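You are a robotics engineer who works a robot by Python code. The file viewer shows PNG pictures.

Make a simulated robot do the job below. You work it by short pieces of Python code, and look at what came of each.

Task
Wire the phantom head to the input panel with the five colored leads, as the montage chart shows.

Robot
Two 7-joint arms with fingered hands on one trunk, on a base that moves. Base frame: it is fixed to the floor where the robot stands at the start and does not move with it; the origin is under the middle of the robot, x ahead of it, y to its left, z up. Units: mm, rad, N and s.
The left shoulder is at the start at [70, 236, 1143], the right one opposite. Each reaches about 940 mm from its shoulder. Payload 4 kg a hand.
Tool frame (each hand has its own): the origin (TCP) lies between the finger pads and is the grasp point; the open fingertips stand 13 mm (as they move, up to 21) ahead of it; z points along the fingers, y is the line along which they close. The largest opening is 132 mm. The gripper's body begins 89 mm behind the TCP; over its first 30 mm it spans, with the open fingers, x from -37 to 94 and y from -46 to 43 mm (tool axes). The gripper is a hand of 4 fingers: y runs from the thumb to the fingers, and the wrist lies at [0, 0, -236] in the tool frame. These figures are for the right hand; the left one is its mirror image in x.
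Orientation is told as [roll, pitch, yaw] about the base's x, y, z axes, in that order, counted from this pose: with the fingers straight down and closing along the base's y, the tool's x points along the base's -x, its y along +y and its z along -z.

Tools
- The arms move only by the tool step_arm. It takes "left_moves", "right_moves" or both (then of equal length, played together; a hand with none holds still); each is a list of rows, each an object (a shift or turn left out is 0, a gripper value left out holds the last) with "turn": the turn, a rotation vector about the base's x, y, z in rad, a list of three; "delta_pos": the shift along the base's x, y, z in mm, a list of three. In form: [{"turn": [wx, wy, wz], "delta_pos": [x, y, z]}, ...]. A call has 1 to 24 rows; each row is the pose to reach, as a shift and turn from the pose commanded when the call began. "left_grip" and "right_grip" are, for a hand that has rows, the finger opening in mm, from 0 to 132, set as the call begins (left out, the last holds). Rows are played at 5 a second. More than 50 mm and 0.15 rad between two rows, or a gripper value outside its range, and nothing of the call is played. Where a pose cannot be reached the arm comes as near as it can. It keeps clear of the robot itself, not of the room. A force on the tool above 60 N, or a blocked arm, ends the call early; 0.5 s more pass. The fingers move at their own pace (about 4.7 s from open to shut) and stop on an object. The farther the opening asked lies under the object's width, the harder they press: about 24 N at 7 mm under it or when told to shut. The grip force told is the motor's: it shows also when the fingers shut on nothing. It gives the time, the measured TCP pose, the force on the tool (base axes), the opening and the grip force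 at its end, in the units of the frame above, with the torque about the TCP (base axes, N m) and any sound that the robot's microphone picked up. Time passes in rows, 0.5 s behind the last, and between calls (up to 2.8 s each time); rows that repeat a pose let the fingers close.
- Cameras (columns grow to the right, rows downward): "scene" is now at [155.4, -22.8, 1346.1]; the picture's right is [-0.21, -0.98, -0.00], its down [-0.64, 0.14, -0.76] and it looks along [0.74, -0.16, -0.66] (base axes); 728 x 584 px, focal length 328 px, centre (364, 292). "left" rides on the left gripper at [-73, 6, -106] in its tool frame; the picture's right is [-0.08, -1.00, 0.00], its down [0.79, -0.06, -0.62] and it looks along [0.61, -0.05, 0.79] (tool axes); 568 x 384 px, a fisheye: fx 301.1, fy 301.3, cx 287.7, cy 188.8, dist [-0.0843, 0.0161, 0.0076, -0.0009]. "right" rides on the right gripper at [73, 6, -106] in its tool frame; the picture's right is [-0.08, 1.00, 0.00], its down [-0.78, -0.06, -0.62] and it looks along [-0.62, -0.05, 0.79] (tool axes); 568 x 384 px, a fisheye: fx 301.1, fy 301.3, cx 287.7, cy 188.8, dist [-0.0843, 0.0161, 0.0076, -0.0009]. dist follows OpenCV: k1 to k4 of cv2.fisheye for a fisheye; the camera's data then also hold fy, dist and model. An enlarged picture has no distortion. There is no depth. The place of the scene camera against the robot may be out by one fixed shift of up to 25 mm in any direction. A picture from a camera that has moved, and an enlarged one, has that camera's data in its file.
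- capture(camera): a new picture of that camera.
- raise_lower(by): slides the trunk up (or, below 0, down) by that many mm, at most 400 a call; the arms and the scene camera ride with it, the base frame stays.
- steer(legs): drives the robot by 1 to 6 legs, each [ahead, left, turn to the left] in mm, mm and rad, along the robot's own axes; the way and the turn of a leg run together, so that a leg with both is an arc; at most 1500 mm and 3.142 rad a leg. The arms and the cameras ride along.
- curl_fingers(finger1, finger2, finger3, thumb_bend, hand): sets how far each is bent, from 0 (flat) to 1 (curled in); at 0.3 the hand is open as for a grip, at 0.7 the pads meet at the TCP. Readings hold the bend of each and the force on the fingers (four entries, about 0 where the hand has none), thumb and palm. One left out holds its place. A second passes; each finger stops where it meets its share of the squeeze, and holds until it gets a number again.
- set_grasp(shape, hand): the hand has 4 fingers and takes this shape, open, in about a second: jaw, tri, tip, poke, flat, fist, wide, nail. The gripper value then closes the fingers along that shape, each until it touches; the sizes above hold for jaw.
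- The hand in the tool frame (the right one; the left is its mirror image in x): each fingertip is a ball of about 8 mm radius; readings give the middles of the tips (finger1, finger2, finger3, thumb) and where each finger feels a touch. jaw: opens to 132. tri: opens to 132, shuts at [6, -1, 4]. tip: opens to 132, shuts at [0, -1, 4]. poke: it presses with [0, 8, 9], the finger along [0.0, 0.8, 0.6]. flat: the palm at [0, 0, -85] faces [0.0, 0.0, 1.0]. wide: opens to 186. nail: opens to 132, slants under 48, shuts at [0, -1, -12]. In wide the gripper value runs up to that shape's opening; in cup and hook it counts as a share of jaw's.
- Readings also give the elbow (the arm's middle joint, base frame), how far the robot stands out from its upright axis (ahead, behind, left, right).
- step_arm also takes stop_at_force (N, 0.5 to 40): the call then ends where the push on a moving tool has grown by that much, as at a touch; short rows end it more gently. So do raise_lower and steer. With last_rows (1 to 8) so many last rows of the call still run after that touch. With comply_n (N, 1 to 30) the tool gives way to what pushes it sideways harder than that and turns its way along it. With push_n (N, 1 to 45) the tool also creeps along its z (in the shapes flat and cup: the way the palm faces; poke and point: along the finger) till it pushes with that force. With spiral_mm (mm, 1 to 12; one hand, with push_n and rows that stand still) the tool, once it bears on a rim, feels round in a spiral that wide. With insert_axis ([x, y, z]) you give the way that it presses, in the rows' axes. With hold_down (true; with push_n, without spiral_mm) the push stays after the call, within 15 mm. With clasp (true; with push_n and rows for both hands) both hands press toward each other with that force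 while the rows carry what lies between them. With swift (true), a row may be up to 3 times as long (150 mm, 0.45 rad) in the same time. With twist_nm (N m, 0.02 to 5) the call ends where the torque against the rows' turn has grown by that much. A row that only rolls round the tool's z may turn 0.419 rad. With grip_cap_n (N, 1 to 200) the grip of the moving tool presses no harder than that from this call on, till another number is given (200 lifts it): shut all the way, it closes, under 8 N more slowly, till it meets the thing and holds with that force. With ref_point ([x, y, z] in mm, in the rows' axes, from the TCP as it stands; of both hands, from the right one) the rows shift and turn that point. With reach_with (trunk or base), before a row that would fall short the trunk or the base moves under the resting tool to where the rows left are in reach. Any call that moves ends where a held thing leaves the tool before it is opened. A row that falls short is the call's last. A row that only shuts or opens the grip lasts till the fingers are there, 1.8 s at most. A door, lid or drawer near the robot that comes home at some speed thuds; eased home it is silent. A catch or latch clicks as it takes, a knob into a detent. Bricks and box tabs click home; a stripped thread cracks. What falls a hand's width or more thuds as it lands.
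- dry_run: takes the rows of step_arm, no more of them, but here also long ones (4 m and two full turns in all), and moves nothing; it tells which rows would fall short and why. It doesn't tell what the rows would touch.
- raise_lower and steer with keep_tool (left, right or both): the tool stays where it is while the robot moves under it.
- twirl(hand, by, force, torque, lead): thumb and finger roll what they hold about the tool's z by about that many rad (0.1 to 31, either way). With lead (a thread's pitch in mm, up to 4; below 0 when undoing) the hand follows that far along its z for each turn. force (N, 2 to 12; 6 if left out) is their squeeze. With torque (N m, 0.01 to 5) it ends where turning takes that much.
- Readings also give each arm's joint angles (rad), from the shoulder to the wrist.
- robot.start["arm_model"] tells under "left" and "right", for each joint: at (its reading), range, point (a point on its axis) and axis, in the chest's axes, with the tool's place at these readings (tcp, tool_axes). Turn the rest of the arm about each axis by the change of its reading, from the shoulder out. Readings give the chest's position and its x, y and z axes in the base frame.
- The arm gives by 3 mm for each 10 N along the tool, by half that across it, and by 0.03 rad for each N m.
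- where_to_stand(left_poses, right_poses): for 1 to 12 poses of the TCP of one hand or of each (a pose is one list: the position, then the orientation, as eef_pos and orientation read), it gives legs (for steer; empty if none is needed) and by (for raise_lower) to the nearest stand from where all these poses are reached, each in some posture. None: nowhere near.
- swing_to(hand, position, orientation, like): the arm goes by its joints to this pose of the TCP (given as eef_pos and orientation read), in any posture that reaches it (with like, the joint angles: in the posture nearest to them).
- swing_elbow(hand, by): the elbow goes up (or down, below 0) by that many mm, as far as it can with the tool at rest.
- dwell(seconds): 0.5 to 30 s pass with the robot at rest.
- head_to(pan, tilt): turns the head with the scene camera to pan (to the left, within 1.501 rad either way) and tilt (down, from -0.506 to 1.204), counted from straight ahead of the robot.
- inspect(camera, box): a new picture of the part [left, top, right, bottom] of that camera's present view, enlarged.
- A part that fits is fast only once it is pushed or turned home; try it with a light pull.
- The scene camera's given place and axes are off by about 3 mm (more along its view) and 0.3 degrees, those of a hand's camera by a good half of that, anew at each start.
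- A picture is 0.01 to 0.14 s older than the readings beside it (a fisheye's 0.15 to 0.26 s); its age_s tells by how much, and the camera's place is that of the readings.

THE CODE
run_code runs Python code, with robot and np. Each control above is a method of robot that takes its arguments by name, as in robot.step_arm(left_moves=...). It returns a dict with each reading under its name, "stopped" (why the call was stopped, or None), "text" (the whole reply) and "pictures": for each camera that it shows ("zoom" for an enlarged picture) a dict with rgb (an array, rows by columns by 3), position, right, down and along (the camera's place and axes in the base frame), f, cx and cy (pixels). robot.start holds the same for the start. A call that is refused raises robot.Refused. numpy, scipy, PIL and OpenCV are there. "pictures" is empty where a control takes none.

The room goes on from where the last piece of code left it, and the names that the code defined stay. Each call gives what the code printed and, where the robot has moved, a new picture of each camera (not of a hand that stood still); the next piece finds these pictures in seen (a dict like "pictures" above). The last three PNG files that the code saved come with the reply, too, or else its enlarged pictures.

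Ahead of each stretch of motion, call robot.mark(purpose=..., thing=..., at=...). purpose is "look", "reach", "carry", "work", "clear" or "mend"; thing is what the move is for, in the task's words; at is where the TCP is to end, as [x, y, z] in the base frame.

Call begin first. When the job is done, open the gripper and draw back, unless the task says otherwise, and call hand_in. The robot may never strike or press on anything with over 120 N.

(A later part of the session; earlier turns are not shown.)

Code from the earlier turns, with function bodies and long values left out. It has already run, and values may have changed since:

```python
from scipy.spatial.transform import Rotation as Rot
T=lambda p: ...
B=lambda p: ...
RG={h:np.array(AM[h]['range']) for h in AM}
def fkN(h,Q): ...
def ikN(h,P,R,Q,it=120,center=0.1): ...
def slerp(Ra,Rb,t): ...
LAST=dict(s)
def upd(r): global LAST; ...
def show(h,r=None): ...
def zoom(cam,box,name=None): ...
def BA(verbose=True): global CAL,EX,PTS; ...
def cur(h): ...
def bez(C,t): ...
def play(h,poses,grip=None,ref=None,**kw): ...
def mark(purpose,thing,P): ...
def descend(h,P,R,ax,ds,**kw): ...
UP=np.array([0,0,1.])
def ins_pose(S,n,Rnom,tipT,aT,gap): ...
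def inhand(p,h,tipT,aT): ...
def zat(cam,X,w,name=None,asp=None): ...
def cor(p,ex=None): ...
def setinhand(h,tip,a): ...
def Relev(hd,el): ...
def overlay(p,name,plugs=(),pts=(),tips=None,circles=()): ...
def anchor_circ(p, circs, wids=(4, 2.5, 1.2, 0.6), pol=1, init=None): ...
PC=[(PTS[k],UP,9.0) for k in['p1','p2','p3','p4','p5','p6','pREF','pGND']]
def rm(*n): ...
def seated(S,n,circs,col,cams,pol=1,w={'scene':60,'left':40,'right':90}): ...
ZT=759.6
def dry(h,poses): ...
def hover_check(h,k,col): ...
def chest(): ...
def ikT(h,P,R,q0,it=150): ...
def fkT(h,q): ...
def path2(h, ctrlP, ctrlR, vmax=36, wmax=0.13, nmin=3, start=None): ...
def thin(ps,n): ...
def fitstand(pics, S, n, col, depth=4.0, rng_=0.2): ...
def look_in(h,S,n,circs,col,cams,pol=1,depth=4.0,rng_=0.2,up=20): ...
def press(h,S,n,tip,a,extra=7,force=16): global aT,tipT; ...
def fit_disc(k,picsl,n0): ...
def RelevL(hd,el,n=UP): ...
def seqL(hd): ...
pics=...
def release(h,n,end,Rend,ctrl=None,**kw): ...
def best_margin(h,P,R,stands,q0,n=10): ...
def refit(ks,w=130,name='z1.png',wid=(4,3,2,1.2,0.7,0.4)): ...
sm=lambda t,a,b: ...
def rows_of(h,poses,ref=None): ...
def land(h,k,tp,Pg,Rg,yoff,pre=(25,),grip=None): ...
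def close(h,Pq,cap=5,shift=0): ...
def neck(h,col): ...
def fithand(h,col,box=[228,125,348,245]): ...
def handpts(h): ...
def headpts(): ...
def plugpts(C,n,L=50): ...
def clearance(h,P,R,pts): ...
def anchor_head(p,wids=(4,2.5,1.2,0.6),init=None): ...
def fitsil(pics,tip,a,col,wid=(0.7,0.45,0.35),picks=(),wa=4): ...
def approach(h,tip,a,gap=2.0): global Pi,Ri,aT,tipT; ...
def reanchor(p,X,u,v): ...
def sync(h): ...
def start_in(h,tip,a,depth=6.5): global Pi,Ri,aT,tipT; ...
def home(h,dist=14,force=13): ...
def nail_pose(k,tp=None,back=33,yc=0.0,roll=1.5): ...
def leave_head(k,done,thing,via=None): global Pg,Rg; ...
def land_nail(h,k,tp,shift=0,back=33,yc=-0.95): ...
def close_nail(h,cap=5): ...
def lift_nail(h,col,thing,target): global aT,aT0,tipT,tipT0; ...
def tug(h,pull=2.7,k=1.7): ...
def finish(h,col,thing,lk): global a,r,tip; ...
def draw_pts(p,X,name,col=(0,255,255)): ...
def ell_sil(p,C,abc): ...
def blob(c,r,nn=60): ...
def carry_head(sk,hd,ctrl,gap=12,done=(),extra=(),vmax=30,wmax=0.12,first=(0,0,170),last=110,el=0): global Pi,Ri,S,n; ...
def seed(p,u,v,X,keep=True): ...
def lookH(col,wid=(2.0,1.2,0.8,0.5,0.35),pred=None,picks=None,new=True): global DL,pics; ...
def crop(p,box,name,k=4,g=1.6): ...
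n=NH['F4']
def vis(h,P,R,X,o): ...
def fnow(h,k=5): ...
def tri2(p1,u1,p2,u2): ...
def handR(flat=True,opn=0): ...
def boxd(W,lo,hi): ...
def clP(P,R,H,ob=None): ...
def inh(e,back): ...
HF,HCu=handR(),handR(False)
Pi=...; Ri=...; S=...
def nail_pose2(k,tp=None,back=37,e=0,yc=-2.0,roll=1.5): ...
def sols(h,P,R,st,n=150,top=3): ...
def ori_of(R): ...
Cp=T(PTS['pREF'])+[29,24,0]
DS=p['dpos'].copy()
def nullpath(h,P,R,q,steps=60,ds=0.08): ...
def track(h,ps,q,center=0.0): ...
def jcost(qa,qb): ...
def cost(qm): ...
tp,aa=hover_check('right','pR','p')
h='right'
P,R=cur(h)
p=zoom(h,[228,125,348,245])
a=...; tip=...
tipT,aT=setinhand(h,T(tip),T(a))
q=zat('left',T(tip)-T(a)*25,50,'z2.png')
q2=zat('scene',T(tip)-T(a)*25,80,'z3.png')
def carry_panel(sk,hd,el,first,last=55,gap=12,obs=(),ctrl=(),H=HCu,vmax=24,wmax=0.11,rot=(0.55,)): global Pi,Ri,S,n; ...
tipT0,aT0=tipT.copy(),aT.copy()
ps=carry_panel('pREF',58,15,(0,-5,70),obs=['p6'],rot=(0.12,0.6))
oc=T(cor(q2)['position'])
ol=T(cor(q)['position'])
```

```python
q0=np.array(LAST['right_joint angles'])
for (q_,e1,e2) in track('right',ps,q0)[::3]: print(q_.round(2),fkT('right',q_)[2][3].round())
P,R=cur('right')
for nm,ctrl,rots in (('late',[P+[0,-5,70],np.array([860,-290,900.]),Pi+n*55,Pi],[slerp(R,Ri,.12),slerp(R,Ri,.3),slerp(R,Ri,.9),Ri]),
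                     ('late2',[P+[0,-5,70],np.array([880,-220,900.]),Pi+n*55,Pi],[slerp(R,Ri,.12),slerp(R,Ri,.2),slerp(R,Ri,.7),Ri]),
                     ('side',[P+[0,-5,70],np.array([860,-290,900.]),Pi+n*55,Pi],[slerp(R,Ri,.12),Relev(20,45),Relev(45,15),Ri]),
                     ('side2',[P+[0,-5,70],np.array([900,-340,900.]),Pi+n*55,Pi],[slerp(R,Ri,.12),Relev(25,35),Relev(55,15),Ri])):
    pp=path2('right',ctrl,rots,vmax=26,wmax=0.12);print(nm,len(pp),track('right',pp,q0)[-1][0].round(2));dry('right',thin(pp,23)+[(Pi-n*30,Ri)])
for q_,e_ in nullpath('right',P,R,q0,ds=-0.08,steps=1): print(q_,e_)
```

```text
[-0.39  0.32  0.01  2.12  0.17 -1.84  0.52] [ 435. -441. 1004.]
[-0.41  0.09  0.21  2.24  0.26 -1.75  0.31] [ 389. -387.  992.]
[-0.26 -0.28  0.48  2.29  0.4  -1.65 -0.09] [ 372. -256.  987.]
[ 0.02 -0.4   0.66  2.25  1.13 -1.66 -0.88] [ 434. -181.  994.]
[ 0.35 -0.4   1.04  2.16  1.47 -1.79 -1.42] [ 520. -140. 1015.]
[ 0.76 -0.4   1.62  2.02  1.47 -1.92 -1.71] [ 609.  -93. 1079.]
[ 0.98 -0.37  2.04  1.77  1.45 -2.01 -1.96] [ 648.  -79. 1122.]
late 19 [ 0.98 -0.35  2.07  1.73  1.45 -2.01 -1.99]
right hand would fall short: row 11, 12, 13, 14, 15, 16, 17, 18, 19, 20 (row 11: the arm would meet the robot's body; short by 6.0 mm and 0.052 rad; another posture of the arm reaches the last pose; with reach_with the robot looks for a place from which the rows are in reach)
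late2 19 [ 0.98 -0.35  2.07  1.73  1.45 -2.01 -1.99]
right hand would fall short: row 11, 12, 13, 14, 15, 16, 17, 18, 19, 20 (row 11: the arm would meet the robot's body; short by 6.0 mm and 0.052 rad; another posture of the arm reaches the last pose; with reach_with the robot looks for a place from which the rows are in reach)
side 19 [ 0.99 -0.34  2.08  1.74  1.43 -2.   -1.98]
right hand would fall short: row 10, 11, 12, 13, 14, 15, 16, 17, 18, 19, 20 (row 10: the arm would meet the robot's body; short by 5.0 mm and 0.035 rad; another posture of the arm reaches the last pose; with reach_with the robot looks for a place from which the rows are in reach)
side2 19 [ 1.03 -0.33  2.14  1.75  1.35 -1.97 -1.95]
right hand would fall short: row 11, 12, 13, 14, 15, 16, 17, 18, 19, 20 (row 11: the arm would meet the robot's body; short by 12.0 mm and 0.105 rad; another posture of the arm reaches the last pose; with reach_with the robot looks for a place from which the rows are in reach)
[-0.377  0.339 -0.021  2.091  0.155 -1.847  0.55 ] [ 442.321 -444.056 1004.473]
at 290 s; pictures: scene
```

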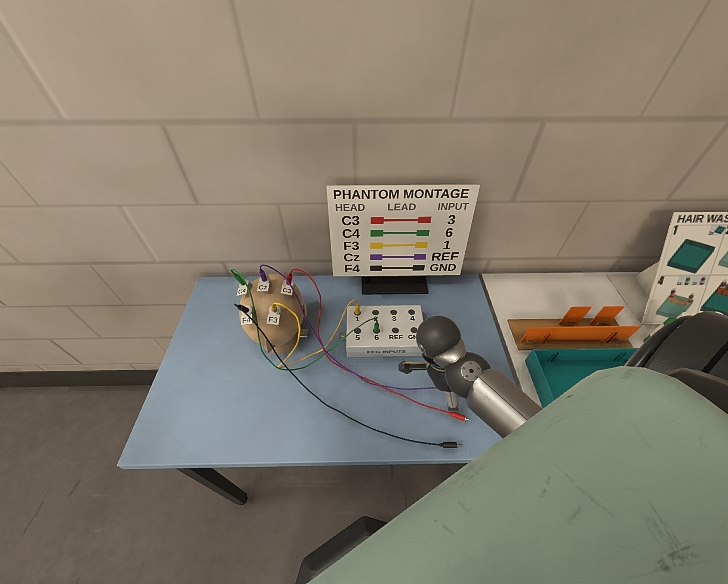

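```python
def jpath(h,ctrlP,Rend,seed,ease=(0,0.25,0.8,1,1),vmax=24,wmax=0.11,start=None,q0=None):
    # positions on a Bezier; orientation from wrist joints going straight to their end values
    P0,Ra=start or cur(h);c,M=chest();q0=np.array(LAST[h+'_joint angles'] if q0 is None else q0)
    q0=ikN(h,M.T@(P0-c),M.T@Ra,q0[None],it=8,center=0)[0][0];qf=ikN(h,M.T@(ctrlP[-1]-c),M.T@Rend,np.array([seed],float),it=30,center=0)[0][0]
    ts=np.linspace(0,1,201);Ps=np.array([bez([P0,*ctrlP],t) for t in ts]);f=np.array([bez([np.array([e]) for e in ease],t) for t in ts]);Q=q0+(qf-q0)*f;Pl=(Ps-c)@M
    for i in range(25):
        p,Rt,pts,axs=fkN(h,Q);J=np.cross(axs,p[:,None]-pts)[:,:4].transpose(0,2,1);Q[:,:4]+=0.6*(np.linalg.pinv(J)@(Pl-p)[:,:,None])[:,:,0]
    Rs=Rot.from_matrix(M@fkN(h,Q)[1]);dw=(Rs[1:]*Rs[:-1].inv()).magnitude()
    cc=np.r_[0,np.cumsum(((np.linalg.norm(np.diff(Ps,axis=0),axis=1)/vmax)**4+(dw/wmax)**4)**.25+1e-9)]
    for m in range(3,200):
        w=np.minimum(1,np.minimum(np.arange(1,m+1),np.arange(m,0,-1))/3.0)
        if w.sum()>=cc[-1]: break
    ii=np.round(np.interp(np.cumsum(w)/w.sum()*cc[-1],cc,np.arange(201))).astype(int)
    print('rows',m,'turn',dw.sum().round(2),'qf',qf.round(2),'margin',np.minimum(Q-RG[h][:,0],RG[h][:,1]-Q).min().round(2))
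    return [(Ps[i],Rs[i].as_matrix()) for i in ii[:-1]]+[(np.array(ctrlP[-1]),Rend)]
def report(ps,obs,H=HCu):
    ob=np.vstack([plugpts(T(PTS[j]),UP,60) for j in obs])
    for p_,R_ in ps: W=p_+H[:,:3]@R_.T;print(p_.round().astype(int).tolist(),R_[:,2].round(2),clP(p_,R_,H),clP(p_,R_,H,ob),'table',round((W[:,2]-H[:,3]).min()-ZT),'tip',round(boxd((p_+R_@tipT)[None],[842,-257,700],[970,-59,809.6])[0]))
Pi,Ri=ins_pose(S,n,Relev(61,15),tipT,aT,12)
ps=jpath('right',[P+[0,-5,70],Pi+n*55,Pi],Ri,[-0.2,0.5,-0.4,1.7,0.15,-0.3,2.0]);report(ps,['p6'])
print(track('right',ps,q0)[-1]);rr=dry('right',thin(ps,23)+[(Pi-n*30,Ri)])
```

```text
rows 21 turn 1.95 qf [-0.5   0.61 -0.23  1.87  0.37 -0.09  2.08] margin 0.16
[738, -299, 796] [ 0.07 -0.29 -0.96] (13.9, 0) (137.2, 5) table 26 tip 132
[739, -299, 802] [ 0.13 -0.26 -0.96] (20.2, 0) (141.5, 0) table 38 tip 132
[742, -298, 810] [ 0.21 -0.23 -0.95] (28.4, 0) (144.0, 0) table 48 tip 130
[745, -295, 818] [ 0.28 -0.18 -0.94] (35.6, 0) (147.7, 0) table 53 tip 127
[750, -292, 826] [ 0.35 -0.14 -0.93] (45.4, 0) (152.0, 0) table 58 tip 123
[755, -288, 833] [ 0.42 -0.09 -0.9 ] (56.1, 0) (153.2, 0) table 63 tip 117
[762, -283, 839] [ 0.48 -0.04 -0.87] (66.5, 0) (154.5, 0) table 68 tip 110
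[768, -279, 845] [ 0.53 -0.   -0.85] (74.9, 0) (154.5, 0) table 72 tip 103
[776, -273, 851] [ 0.59  0.05 -0.81] (79.7, 1) (154.6, 0) table 77 tip 93
[784, -267, 856] [ 0.63  0.09 -0.77] (77.0, 1) (154.6, 0) table 81 tip 85
[792, -260, 861] [ 0.67  0.14 -0.73] (74.2, 1) (153.3, 2) table 86 tip 74
[802, -253, 865] [ 0.71  0.18 -0.68] (71.8, 1) (141.9, 2) table 91 tip 64
[812, -245, 870] [ 0.75  0.23 -0.63] (69.4, 2) (128.6, 2) table 96 tip 54
[822, -238, 873] [ 0.77  0.27 -0.58] (67.1, 2) (116.8, 2) table 100 tip 47
[833, -229, 876] [ 0.8   0.31 -0.51] (65.0, 2) (101.4, 2) table 104 tip 41
[845, -220, 879] [ 0.82  0.35 -0.45] (63.4, 2) (86.8, 2) table 108 tip 38
[857, -210, 880] [ 0.83  0.39 -0.39] (59.7, 0) (70.8, 2) table 104 tip 37
[871, -200, 879] [ 0.84  0.43 -0.33] (49.6, 0) (54.3, 2) table 97 tip 36
[886, -188, 874] [ 0.85  0.46 -0.27] (36.7, 0) (35.3, 2) table 87 tip 30
[894, -181, 863] [ 0.85  0.47 -0.25] (23.5, 0) (24.3, 2) table 74 tip 19
[895, -180, 856] [ 0.85  0.47 -0.25] (15.8, 0) (22.7, 2) table 66 tip 12
(array([-0.505,  0.131,  0.229,  1.882, -0.178, -0.065,  1.764]), np.float64(1.8852829216231156e-13), np.float64(3.8881216011055196e-16))
every row is in reach
at 290 s; pictures: scene
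```

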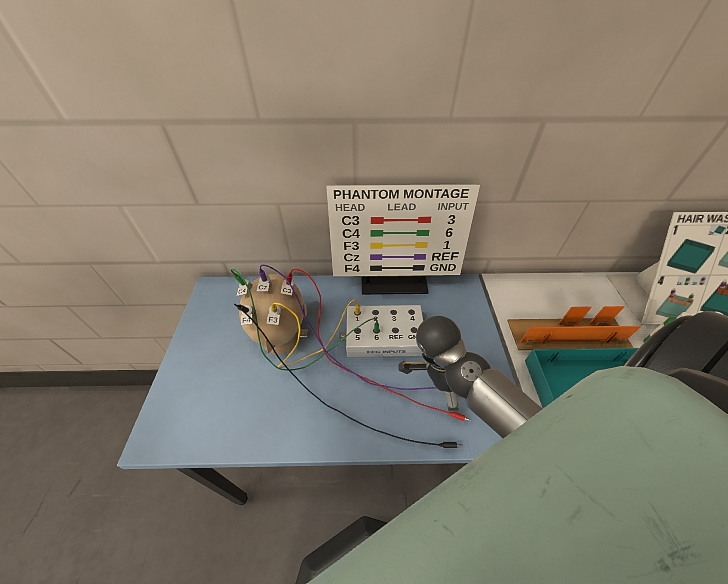

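```python
r=play('right',ps);sync('right');DR=np.zeros(3);DLp=np.zeros(3)
def lookP(col,wid=(2.0,1.2,0.8,0.5,0.35),pred=None,picks=None,new=True,first=False,use=(0,1,2),wa=8):
    global pics,DR,DS,DLp
    if new:
        ws=zat('scene',Cp,80);anchor_circ(ws,PC,wids=(2.5,1.2,0.6),init=DS)
        wl=zat('left',Cp,70);anchor_circ(wl,PC,wids=(7,5,3,2,1.2,0.8) if first else (2.5,1.2,0.8),init=DLp);DLp=wl['dpos'].copy()
        pics=[zat('right',S+n*16,170),zat('scene',S+n*20,44),zat('left',S+n*22,28)]
        wr=zat('right',S+n*25,300);anchor_circ(wr,PC,wids=(5,3,2,1.2,0.6) if first else (2.5,1.2,0.6),init=DR);anchor_circ(pics[0],PC,wids=(1.2,0.6),init=wr['dpos']);DR=pics[0]['dpos'].copy()
        pics[1]['dpos']=ws['dpos'];pics[2]['dpos']=wl['dpos']
    t0,a0=inhand(pics[0],'right',tipT0,aT0);t0=t0+pics[0]['dpos']
    tip,a=fitsil([pics[i] for i in use],*(pred or (t0,a0)),col,wid=wid,picks=[(pics[i],b,u,v) for i,b,u,v in (picks or [])],wa=wa);e=T(tip)-S
    print('tip-S',e.round(2),'axis',T(a),'err deg',np.degrees(np.arccos(-T(a)@n)).round(1),'| hand cam alone',(T(t0)-S).round(2))
    for c,nm in zip(pics,('z1.png','z2.png','z3.png')): overlay(c,nm,[(tip,a)],circles=PC+[(B(S),B(n),2.0)])
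    return T(tip),T(a)
tip,a=lookP('p',first=True)
```

```text
t 294.7 stop None | T pos [ 896.7 -178.4  857.2] ori [0.024, 1.317, -2.803] F(T) [-0.5 -0.2  0.3] tq [0.01, -0.01, -0.03] w 4.6 gf 9.2
   tips [[23.7, 77.1, 3.9], [1.3, 9.5, -11.1], [-23.3, 77.1, 3.3], [-0.3, -12.5, -13.5]] ff [0.0, 8.1, 0.0, 0.0, 7.7, 0.0] bend [0.27, 0.74, 0.27, 0.89] q [-0.511, 0.173, 0.185, 1.885, -0.122, -0.059, 1.791]
    {'right_touch': [None, [-1.4, 5.2, -7.9], None, [-0.1, -6.2, -9.1]], "right joints allow a turn about the tool's z of": [1.396, -5.411]}
scene anchor [ 1.24  0.07 -1.47] inliers 321 of 480
left anchor [-0.27 -0.97 -0.18] inliers 287 of 480
right anchor [ 0.5  -2.23 -0.07] inliers 272 of 480
right anchor [ 0.43 -2.4   0.05] inliers 162 of 480
edges [24, 27, 49] med 0.067 dr [-0.027 -0.136  0.023] moved [0.48 0.4  0.33] [0.019 0.01  0.   ]
tip-S [ 1.84 -0.34 14.68] axis [ 0.022  0.012 -1.   ] err deg 1.4 | hand cam alone [ 1.35 -0.74 14.35]
at 295 s; pictures: scene, right, z1.png, z2.png, z3.png
```

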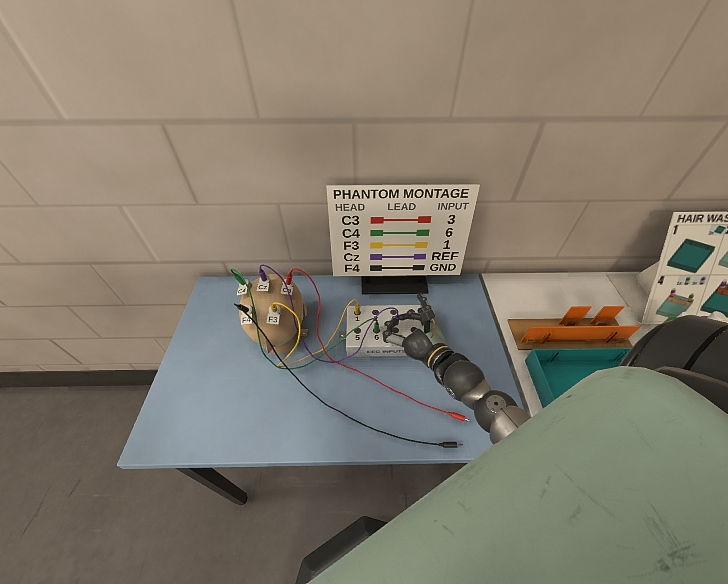

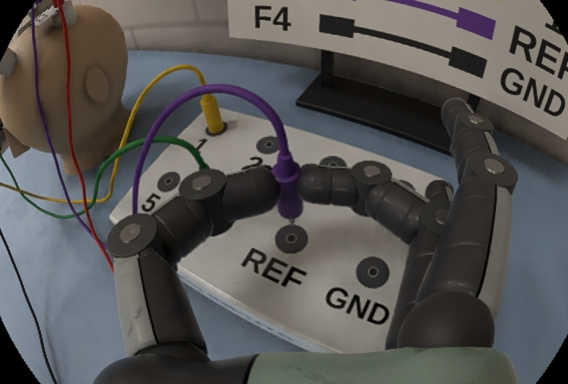

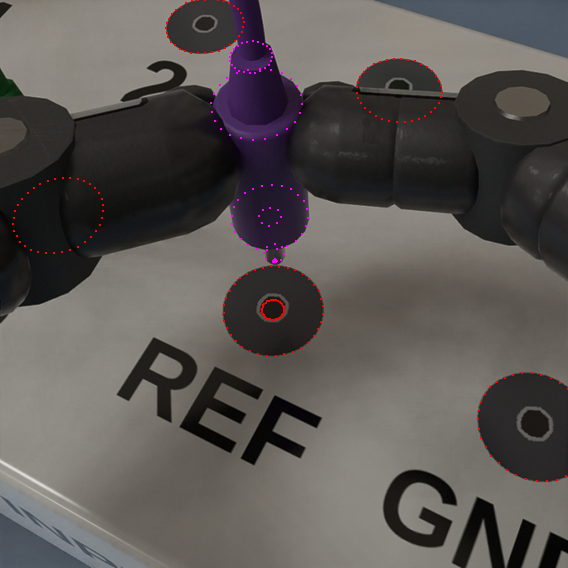

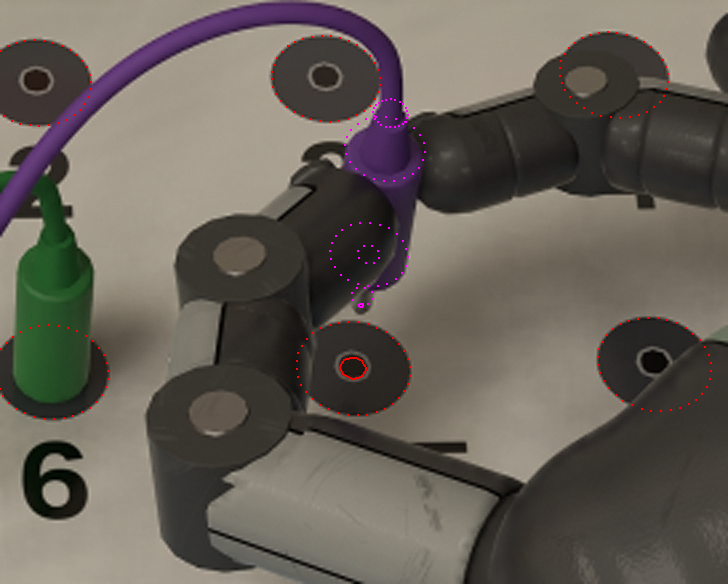

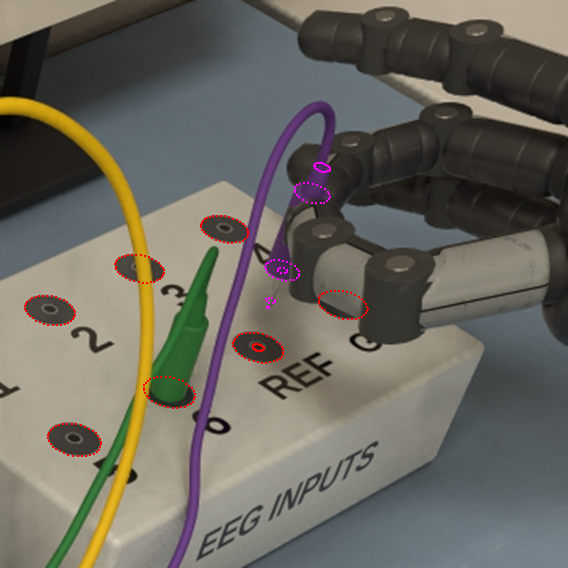

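```python
tipT0,aT0=setinhand('right',tip-T(DR),a)
r=approach('right',tip,a,2.5);sync('right');print(cur('right')[0]);tip,a=lookP('p',wid=(1.2,0.8,0.5,0.35))
```

```text
t 296.0 stop None | T pos [ 895.7 -177.7  843.7] ori [0.025, 1.296, -2.803] F(T) [0. 0. 0.] tq [-0.03, -0.02, 0.0] w 4.6 gf 9.7
   tips [[23.7, 77.1, 3.9], [1.3, 9.5, -11.1], [-23.3, 77.1, 3.3], [-0.3, -12.5, -13.5]] ff [0.1, 8.1, 0.0, 0.1, 7.6, 0.0] bend [0.27, 0.74, 0.27, 0.89] q [-0.504, 0.173, 0.182, 1.859, -0.124, -0.061, 1.785]
    {'right_touch': [None, [-0.8, 5.5, -7.9], None, [0.4, -6.6, -9.3]], "right joints allow a turn about the tool's z of": [1.396, -5.411]}
[-0.509 -0.388  2.268]
[ 895.07  -179.126  844.044]
scene anchor [ 1.28  0.06 -1.56] inliers 343 of 480
left anchor [-1.39 -0.34  0.57] inliers 274 of 480
right anchor [ 1.31 -2.54 -0.3 ] inliers 307 of 480
right anchor [ 1.27 -2.65 -0.19] inliers 172 of 480
edges [25, 11, 41] med 0.051 dr [-0.044 -0.043  0.058] moved [-0.63 -0.33 -0.18] [-0.001 -0.004  0.   ]
tip-S [ 0.27 -1.59  0.11] axis [ 0.004 -0.004 -1.   ] err deg 0.3 | hand cam alone [ 0.9  -1.27  0.29]
at 296 s; pictures: scene, right, z1.png, z2.png, z3.png
```

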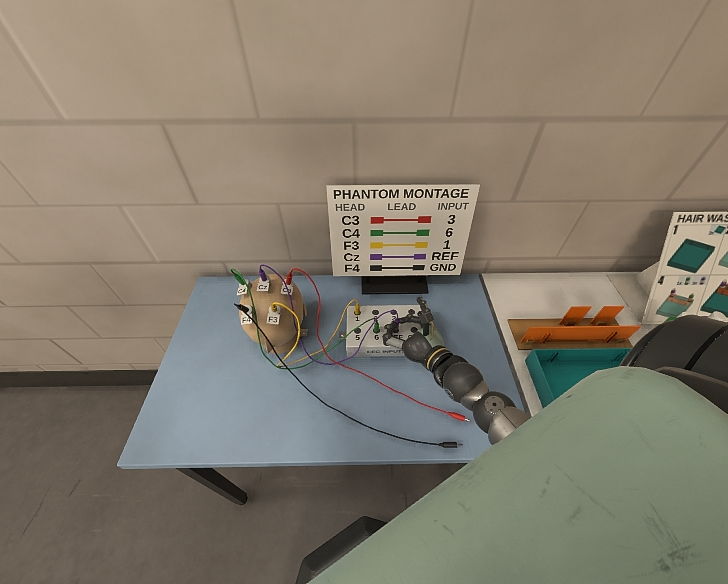

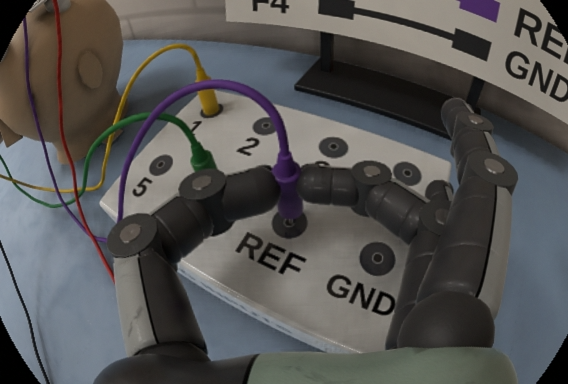

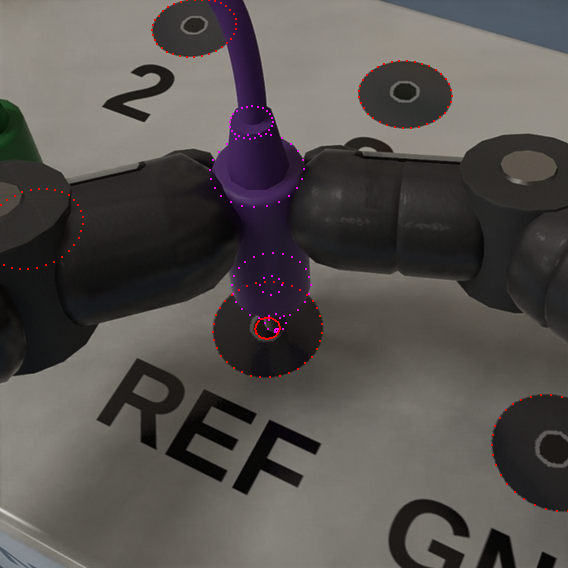

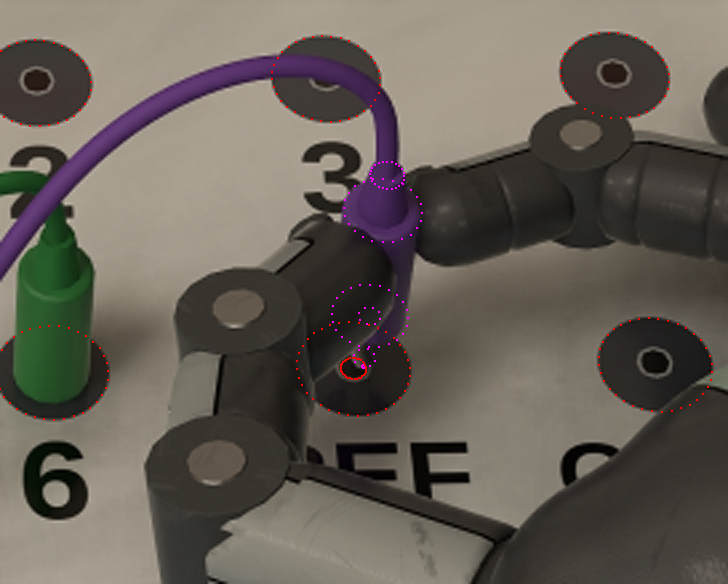

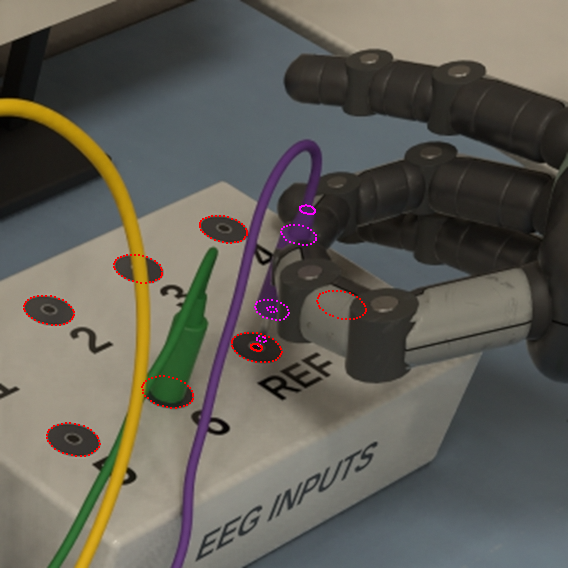

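```python
h='right';sync(h);tipT,aT=setinhand(h,tip,a);P,R=cur(h);Pi,Ri=ins_pose(S+[0.2,0,0],n,R,tipT,aT,0)
mark('work','purple lead in REF, press its plug in',Pi-n*14)
r=descend(h,Pi,Ri,n,[0.4,0.4,0,-1,-2,-2.8,-2.8,-2.8],stop_at_force=5);sync(h);print(cur(h)[0]-Pi,T(r.get('right_mean force',r['right_force'])))
if r['stopped'] is None:
    P,R=cur(h);r=play(h,[(P,R)],grip=0,grip_cap_n=21);sync(h)
tip,a=lookP('p',wid=(1.2,0.8,0.5,0.35))
```

```text
t 298.1 stop None | T pos [ 896.2 -175.8  839.3] ori [0.001, 1.29, -2.827] F(T) [1.  0.5 1.9] tq [-0.04, 0.01, 0.01] w 4.5 gf 19.5
   tips [[23.7, 77.1, 3.9], [1.3, 9.5, -11.1], [-23.0, 78.6, 4.1], [-0.3, -12.5, -13.5]] ff [0.1, 13.5, 0.8, 0.0, 12.9, 0.0] bend [0.27, 0.74, 0.26, 0.89] q [-0.501, 0.171, 0.178, 1.85, -0.126, -0.061, 1.787]
    {'left_mean force': [0.07, 0.05, -0.1], 'right_mean force': [0.14, -0.29, 1.1], 'right_touch': [None, [-1.8, 5.3, -6.7], [-29.5, 77.9, 6.0], [-1.7, -6.2, -6.3]], "right joints allow a turn about the tool's z of": [1.396, -5.411]}
[ 0.541  0.949 -3.353] [ 0.193 -0.258  1.1  ]
t 298.4 stop None | T pos [ 896.3 -175.8  839.3] ori [0.001, 1.29, -2.827] F(T) [ 0.8 -1.   1. ] tq [-0.09, -0.02, 0.01] w 4.3 gf 21.5
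   tips [[23.7, 77.1, 3.9], [1.3, 9.5, -11.1], [-23.0, 78.6, 4.1], [-0.3, -12.5, -13.5]] ff [0.0, 17.0, 0.8, 0.0, 16.5, 0.1] bend [0.27, 0.74, 0.26, 0.89] q [-0.501, 0.169, 0.178, 1.85, -0.126, -0.061, 1.787]
    {'left_mean force': [-0.41, 0.19, -0.42], 'right_mean force': [0.02, 0.23, 0.98], 'right_touch': [None, [-1.9, 5.3, -5.9], [-30.4, 77.9, 5.4], [-2.9, -6.5, -6.6]], "right joints allow a turn about the tool's z of": [1.396, -5.411]}
scene anchor [ 1.25  0.01 -1.46] inliers 359 of 480
left anchor [-1.28 -0.57  0.52] inliers 249 of 480
right anchor [ 0.03 -2.97 -0.59] inliers 324 of 480
right anchor [ 0.02 -3.1  -0.54] inliers 163 of 480
edges [30, 23, 40] med 0.06 dr [-0.075 -0.022  0.142] moved [ 0.   -0.77  0.14] [ 0.004 -0.014  0.   ]
tip-S [-0.04  0.02 -3.34] axis [-0.   -0.01 -1.  ] err deg 0.6 | hand cam alone [-0.04  0.8  -3.48]
at 298 s; pictures: scene, right, z1.png, z2.png, z3.png
```

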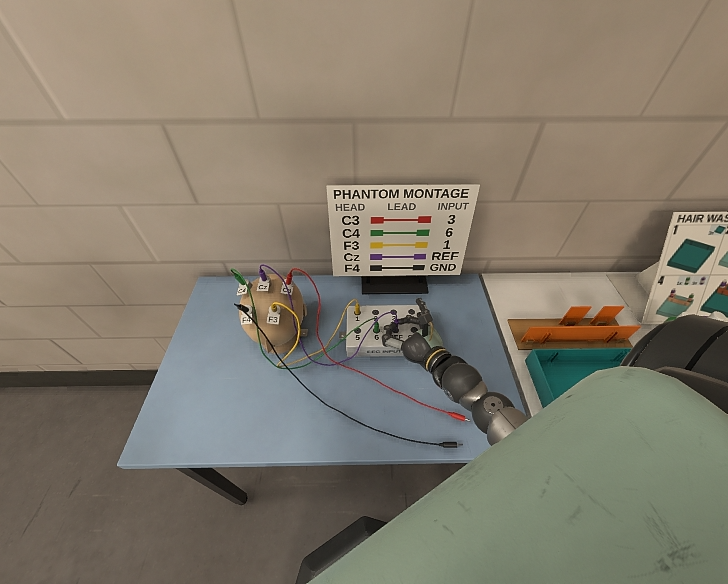

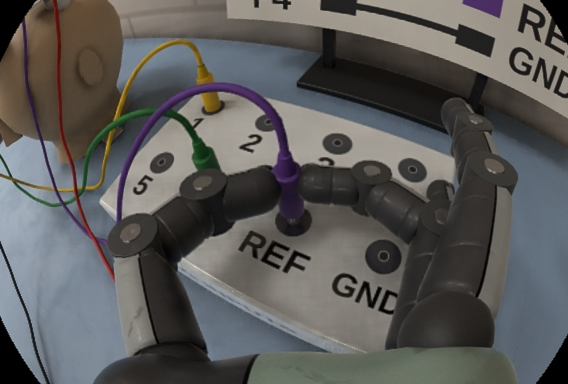

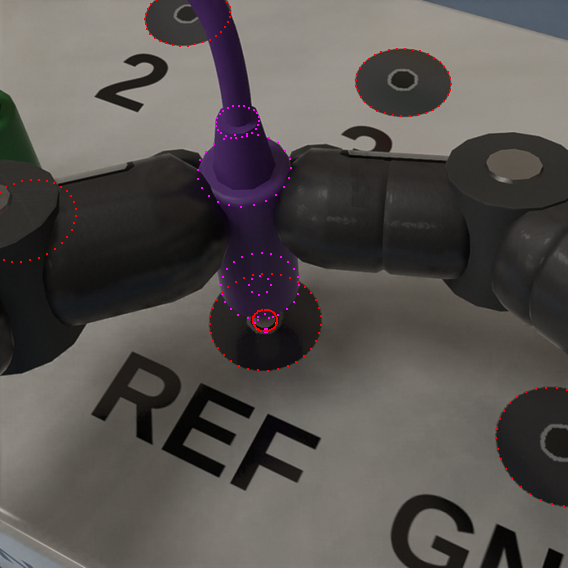

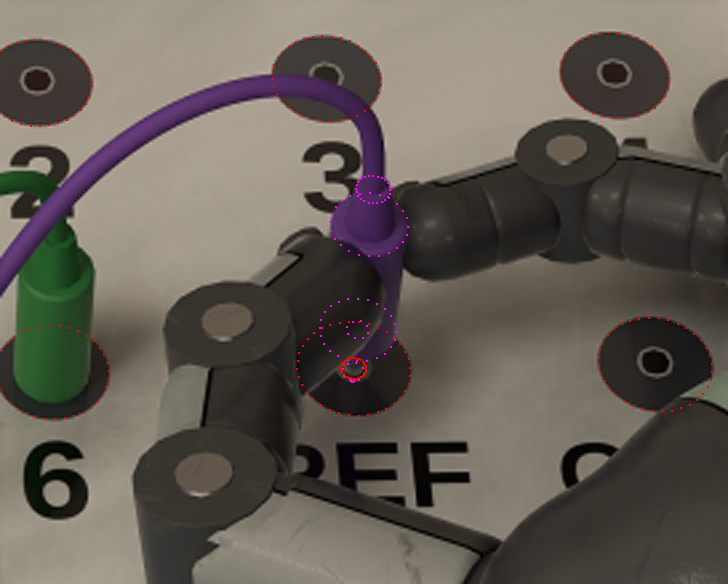

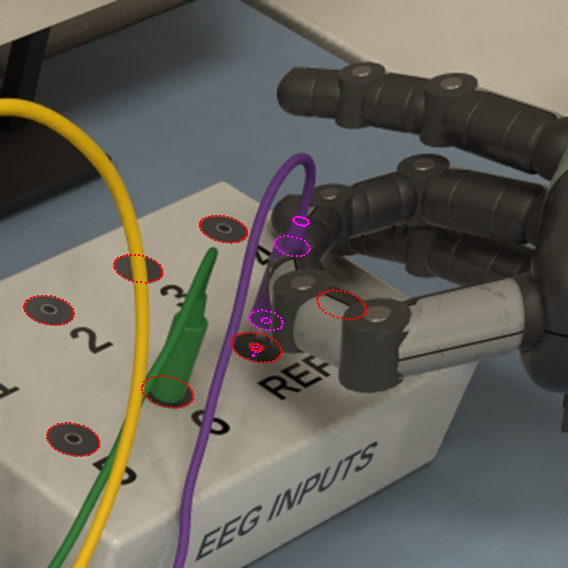

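```python
r=upd(robot.curl_fingers(finger3=0,hand='right'));show('right',r);sync(h)
ff=r['right_finger forces']
if ff[1]>11 and ff[4]>11 and r['right_fingertips'][2][1]>98:
    r=home(h,dist=16.5,force=13);sync(h)
tip,a=lookP('p',pred=(B(S-n*14),B(-n)),wid=(2,1.2,0.8,0.5,0.35))
```

```text
t 299.4 stop None | T pos [ 896.4 -175.8  839.2] ori [-0.008, 1.293, -2.835] F(T) [0.6 1.  1. ] tq [0.02, 0.02, 0.01] w 79.2 gf 17.1
   tips [[23.7, 77.1, 3.9], [1.3, 9.5, -11.1], [-22.9, 102.9, -12.9], [-0.3, -12.5, -13.5]] ff [0.1, 17.3, 0.0, 0.0, 17.0, 0.0] bend [0.27, 0.74, 0.0, 0.9] q [-0.499, 0.171, 0.178, 1.85, -0.127, -0.061, 1.789]
t 302.2 stop None | T pos [ 896.6 -178.1  829.6] ori [-0.004, 1.298, -2.831] F(T) [ 0.8  0.7 10.9] tq [-0.01, 0.03, -0.02] w 79.2 gf 18.4
   tips [[23.7, 77.1, 3.9], [1.3, 9.5, -11.1], [-23.1, 102.8, -12.1], [-0.3, -12.5, -13.5]] ff [0.1, 18.7, 0.1, 0.0, 18.6, 0.0] bend [0.27, 0.74, 0.0, 0.9] q [-0.487, 0.168, 0.175, 1.803, -0.124, -0.021, 1.778]
    {'left_mean force': [0.26, -0.38, 0.06], 'right_mean force': [0.55, 0.31, 11.21], 'right_touch': [None, [-1.3, 4.8, -6.8], None, [-3.3, -6.0, -7.4]], "right joints allow a turn about the tool's z of": [1.396, -5.411], 'heard': 'snap'}
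moved 11.1 Fn 11.2 Flat [0.5 0.4 0. ] heard snap
scene anchor [ 1.35  0.06 -1.56] inliers 364 of 480
left anchor [-1.31 -0.55  0.05] inliers 279 of 480
right anchor [ 0.72 -1.82 -1.73] inliers 315 of 480
right anchor [ 0.67 -1.89 -1.69] inliers 163 of 480
edges [18, 12, 24] med 0.068 dr [ 0.003 -0.066  0.231] moved [ 0.09  0.11 -1.66] [-0.004 -0.001  0.   ]
tip-S [  0.09   0.11 -15.66] axis [-0.004 -0.001 -1.   ] err deg 0.2 | hand cam alone [  0.63   1.05 -14.7 ]
at 302 s; pictures: scene, right, z1.png, z2.png, z3.png
```

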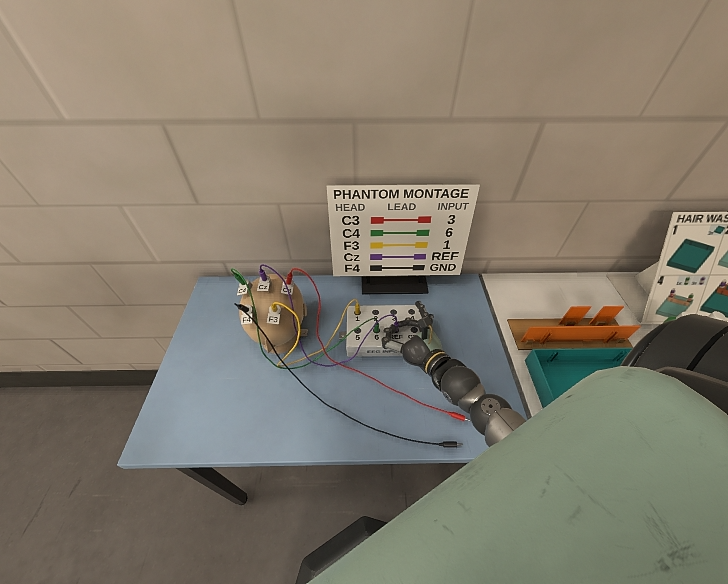

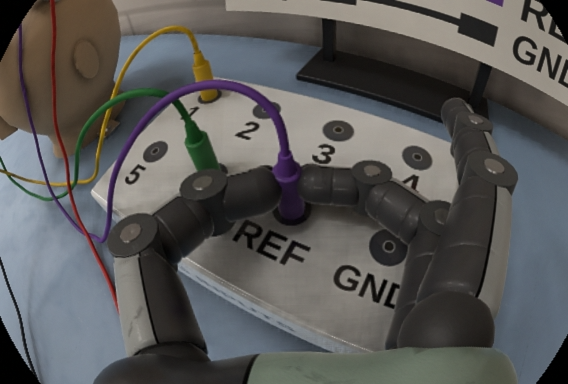

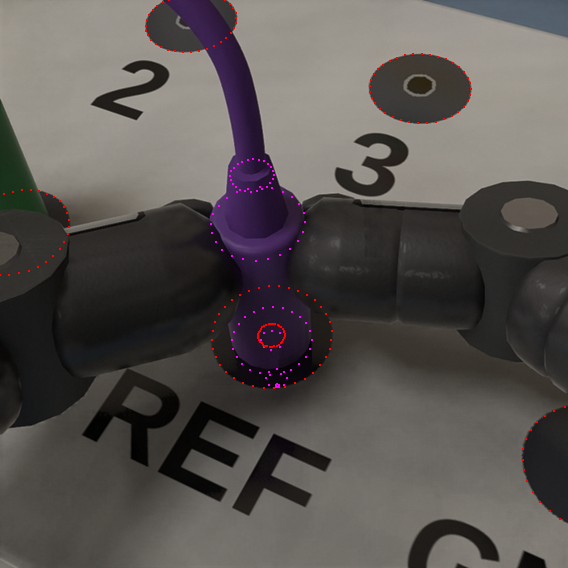

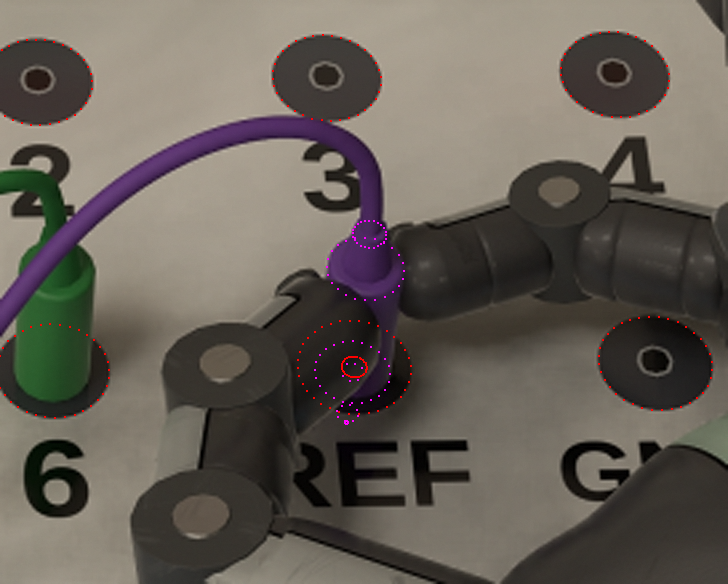

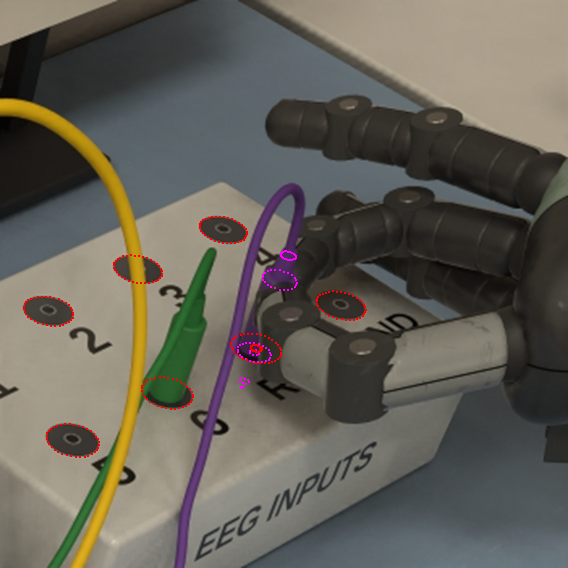

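```python
mark('work','purple lead in REF, light pull on its plug',cur(h)[0]+n)
tug(h,pull=2.5,k=1.85);sync(h)
seated(S,n,PC,'p',['right','scene'])
refit(['rR'],w=110,name='z3.png')
Pg,Rg=nail_pose2('rR',e=9,roll=3,yc=-0.4,back=35.5);Pp=Pg+UP*22;P,R=cur(h);bk=-R[:,2]
ps=jpath('right',[P+bk*50+n*40,Pp+[0,0,75],Pp],Rg,[-0.4,0.34,0,2.1,0.15,-1.8,0.7],ease=(0,0,0.3,0.8,1));report(ps,['p6','pREF'],handR(True,7))
q0=np.array(LAST['right_joint angles']);print(track('right',ps,q0)[-1]);rr=dry('right',thin(ps,23)+[(Pg-n*3,Rg)])
```

```text
t 303.9 stop None | T pos [ 898.3 -176.6  829.8] ori [-0.008, 1.292, -2.838] F(T) [-0.5  1.4 -4.4] tq [-0.01, -0.09, 0.01] w 79.2 gf 17.9
   tips [[23.7, 77.1, 3.9], [1.3, 9.5, -11.1], [-23.1, 102.8, -12.1], [-0.3, -12.5, -13.5]] ff [0.0, 17.9, 0.1, 0.1, 17.9, 0.1] bend [0.27, 0.74, 0.0, 0.9] q [-0.492, 0.166, 0.176, 1.817, -0.126, -0.035, 1.78]
    {'left_mean force': [-0.02, 0.01, -0.16], 'right_mean force': [0.06, 1.73, -4.23], 'right_touch': [None, [-1.5, 5.6, -7.9], None, [-2.0, -5.8, -6.6]], "right joints allow a turn about the tool's z of": [1.396, -5.411]}
pull mean -4.2 end -4.4 moved -0.7
right anchor [ 1.17 -2.5  -2.55] inliers 34 of 480
scene anchor [ 1.27  0.06 -1.61] inliers 296 of 480
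lying fit: n 79 moved [-3.85  0.59 -0.  ] dir [-0.366 -0.931  0.   ]
rR [ 674.4 -336.8  765.5] [-0.366 -0.931  0.   ]
rows 20 turn 1.68 qf [-0.53  0.14  0.12  2.18  0.24 -1.75  0.62] margin 0.12
[891, -180, 836] [ 0.84  0.47 -0.27] (9.1, 0) (4.2, 1) table 50 tip -8
[880, -187, 844] [ 0.84  0.46 -0.28] (21.8, 0) (15.6, 1) table 61 tip 1
[863, -197, 852] [ 0.84  0.43 -0.32] (35.4, 2) (34.7, 1) table 75 tip 8
[845, -207, 856] [ 0.83  0.4  -0.38] (42.3, 2) (53.7, 1) table 86 tip 14
[829, -217, 858] [ 0.82  0.37 -0.44] (49.9, 1) (71.5, 1) table 87 tip 26
[814, -226, 858] [ 0.8   0.33 -0.5 ] (56.7, 1) (88.6, 1) table 86 tip 40
[800, -235, 857] [ 0.78  0.29 -0.56] (64.2, 1) (104.2, 1) table 85 tip 55
[786, -244, 855] [ 0.75  0.24 -0.62] (72.5, 1) (119.3, 1) table 82 tip 70
[773, -252, 853] [ 0.71  0.2  -0.68] (80.7, 1) (132.3, 1) table 80 tip 85
[759, -261, 849] [ 0.66  0.15 -0.74] (90.1, 1) (146.1, 1) table 76 tip 101
[747, -268, 845] [ 0.61  0.11 -0.79] (98.4, 1) (151.2, 0) table 72 tip 116
[736, -275, 840] [ 0.55  0.07 -0.83] (105.7, 1) (153.9, 0) table 68 tip 129
[726, -282, 835] [ 0.49  0.03 -0.87] (103.0, 0) (156.0, 0) table 64 tip 142
[715, -288, 828] [ 0.41 -0.01 -0.91] (97.0, 0) (158.0, 0) table 59 tip 154
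[707, -294, 821] [ 0.34 -0.04 -0.94] (90.9, 0) (158.5, 0) table 54 tip 164
[699, -299, 812] [ 0.26 -0.08 -0.96] (84.1, 0) (157.9, 0) table 48 tip 173
[693, -302, 803] [ 0.17 -0.11 -0.98] (78.4, 0) (158.0, 0) table 41 tip 179
[689, -305, 792] [ 0.08 -0.14 -0.99] (74.7, 0) (157.6, 0) table 33 tip 184
[688, -306, 784] [ 0.02 -0.16 -0.99] (73.8, 0) (153.1, 5) table 27 tip 185
[688, -306, 780] [-0.01 -0.16 -0.99] (73.0, 0) (150.1, 5) table 23 tip 185
(array([-0.495, -0.019,  0.296,  2.179, -0.188, -1.752,  0.811]), np.float64(3.457650183405701e-13), np.float64(5.03761179632924e-17))
every row is in reach
at 304 s; pictures: scene, z1.png, z2.png, z3.png
```

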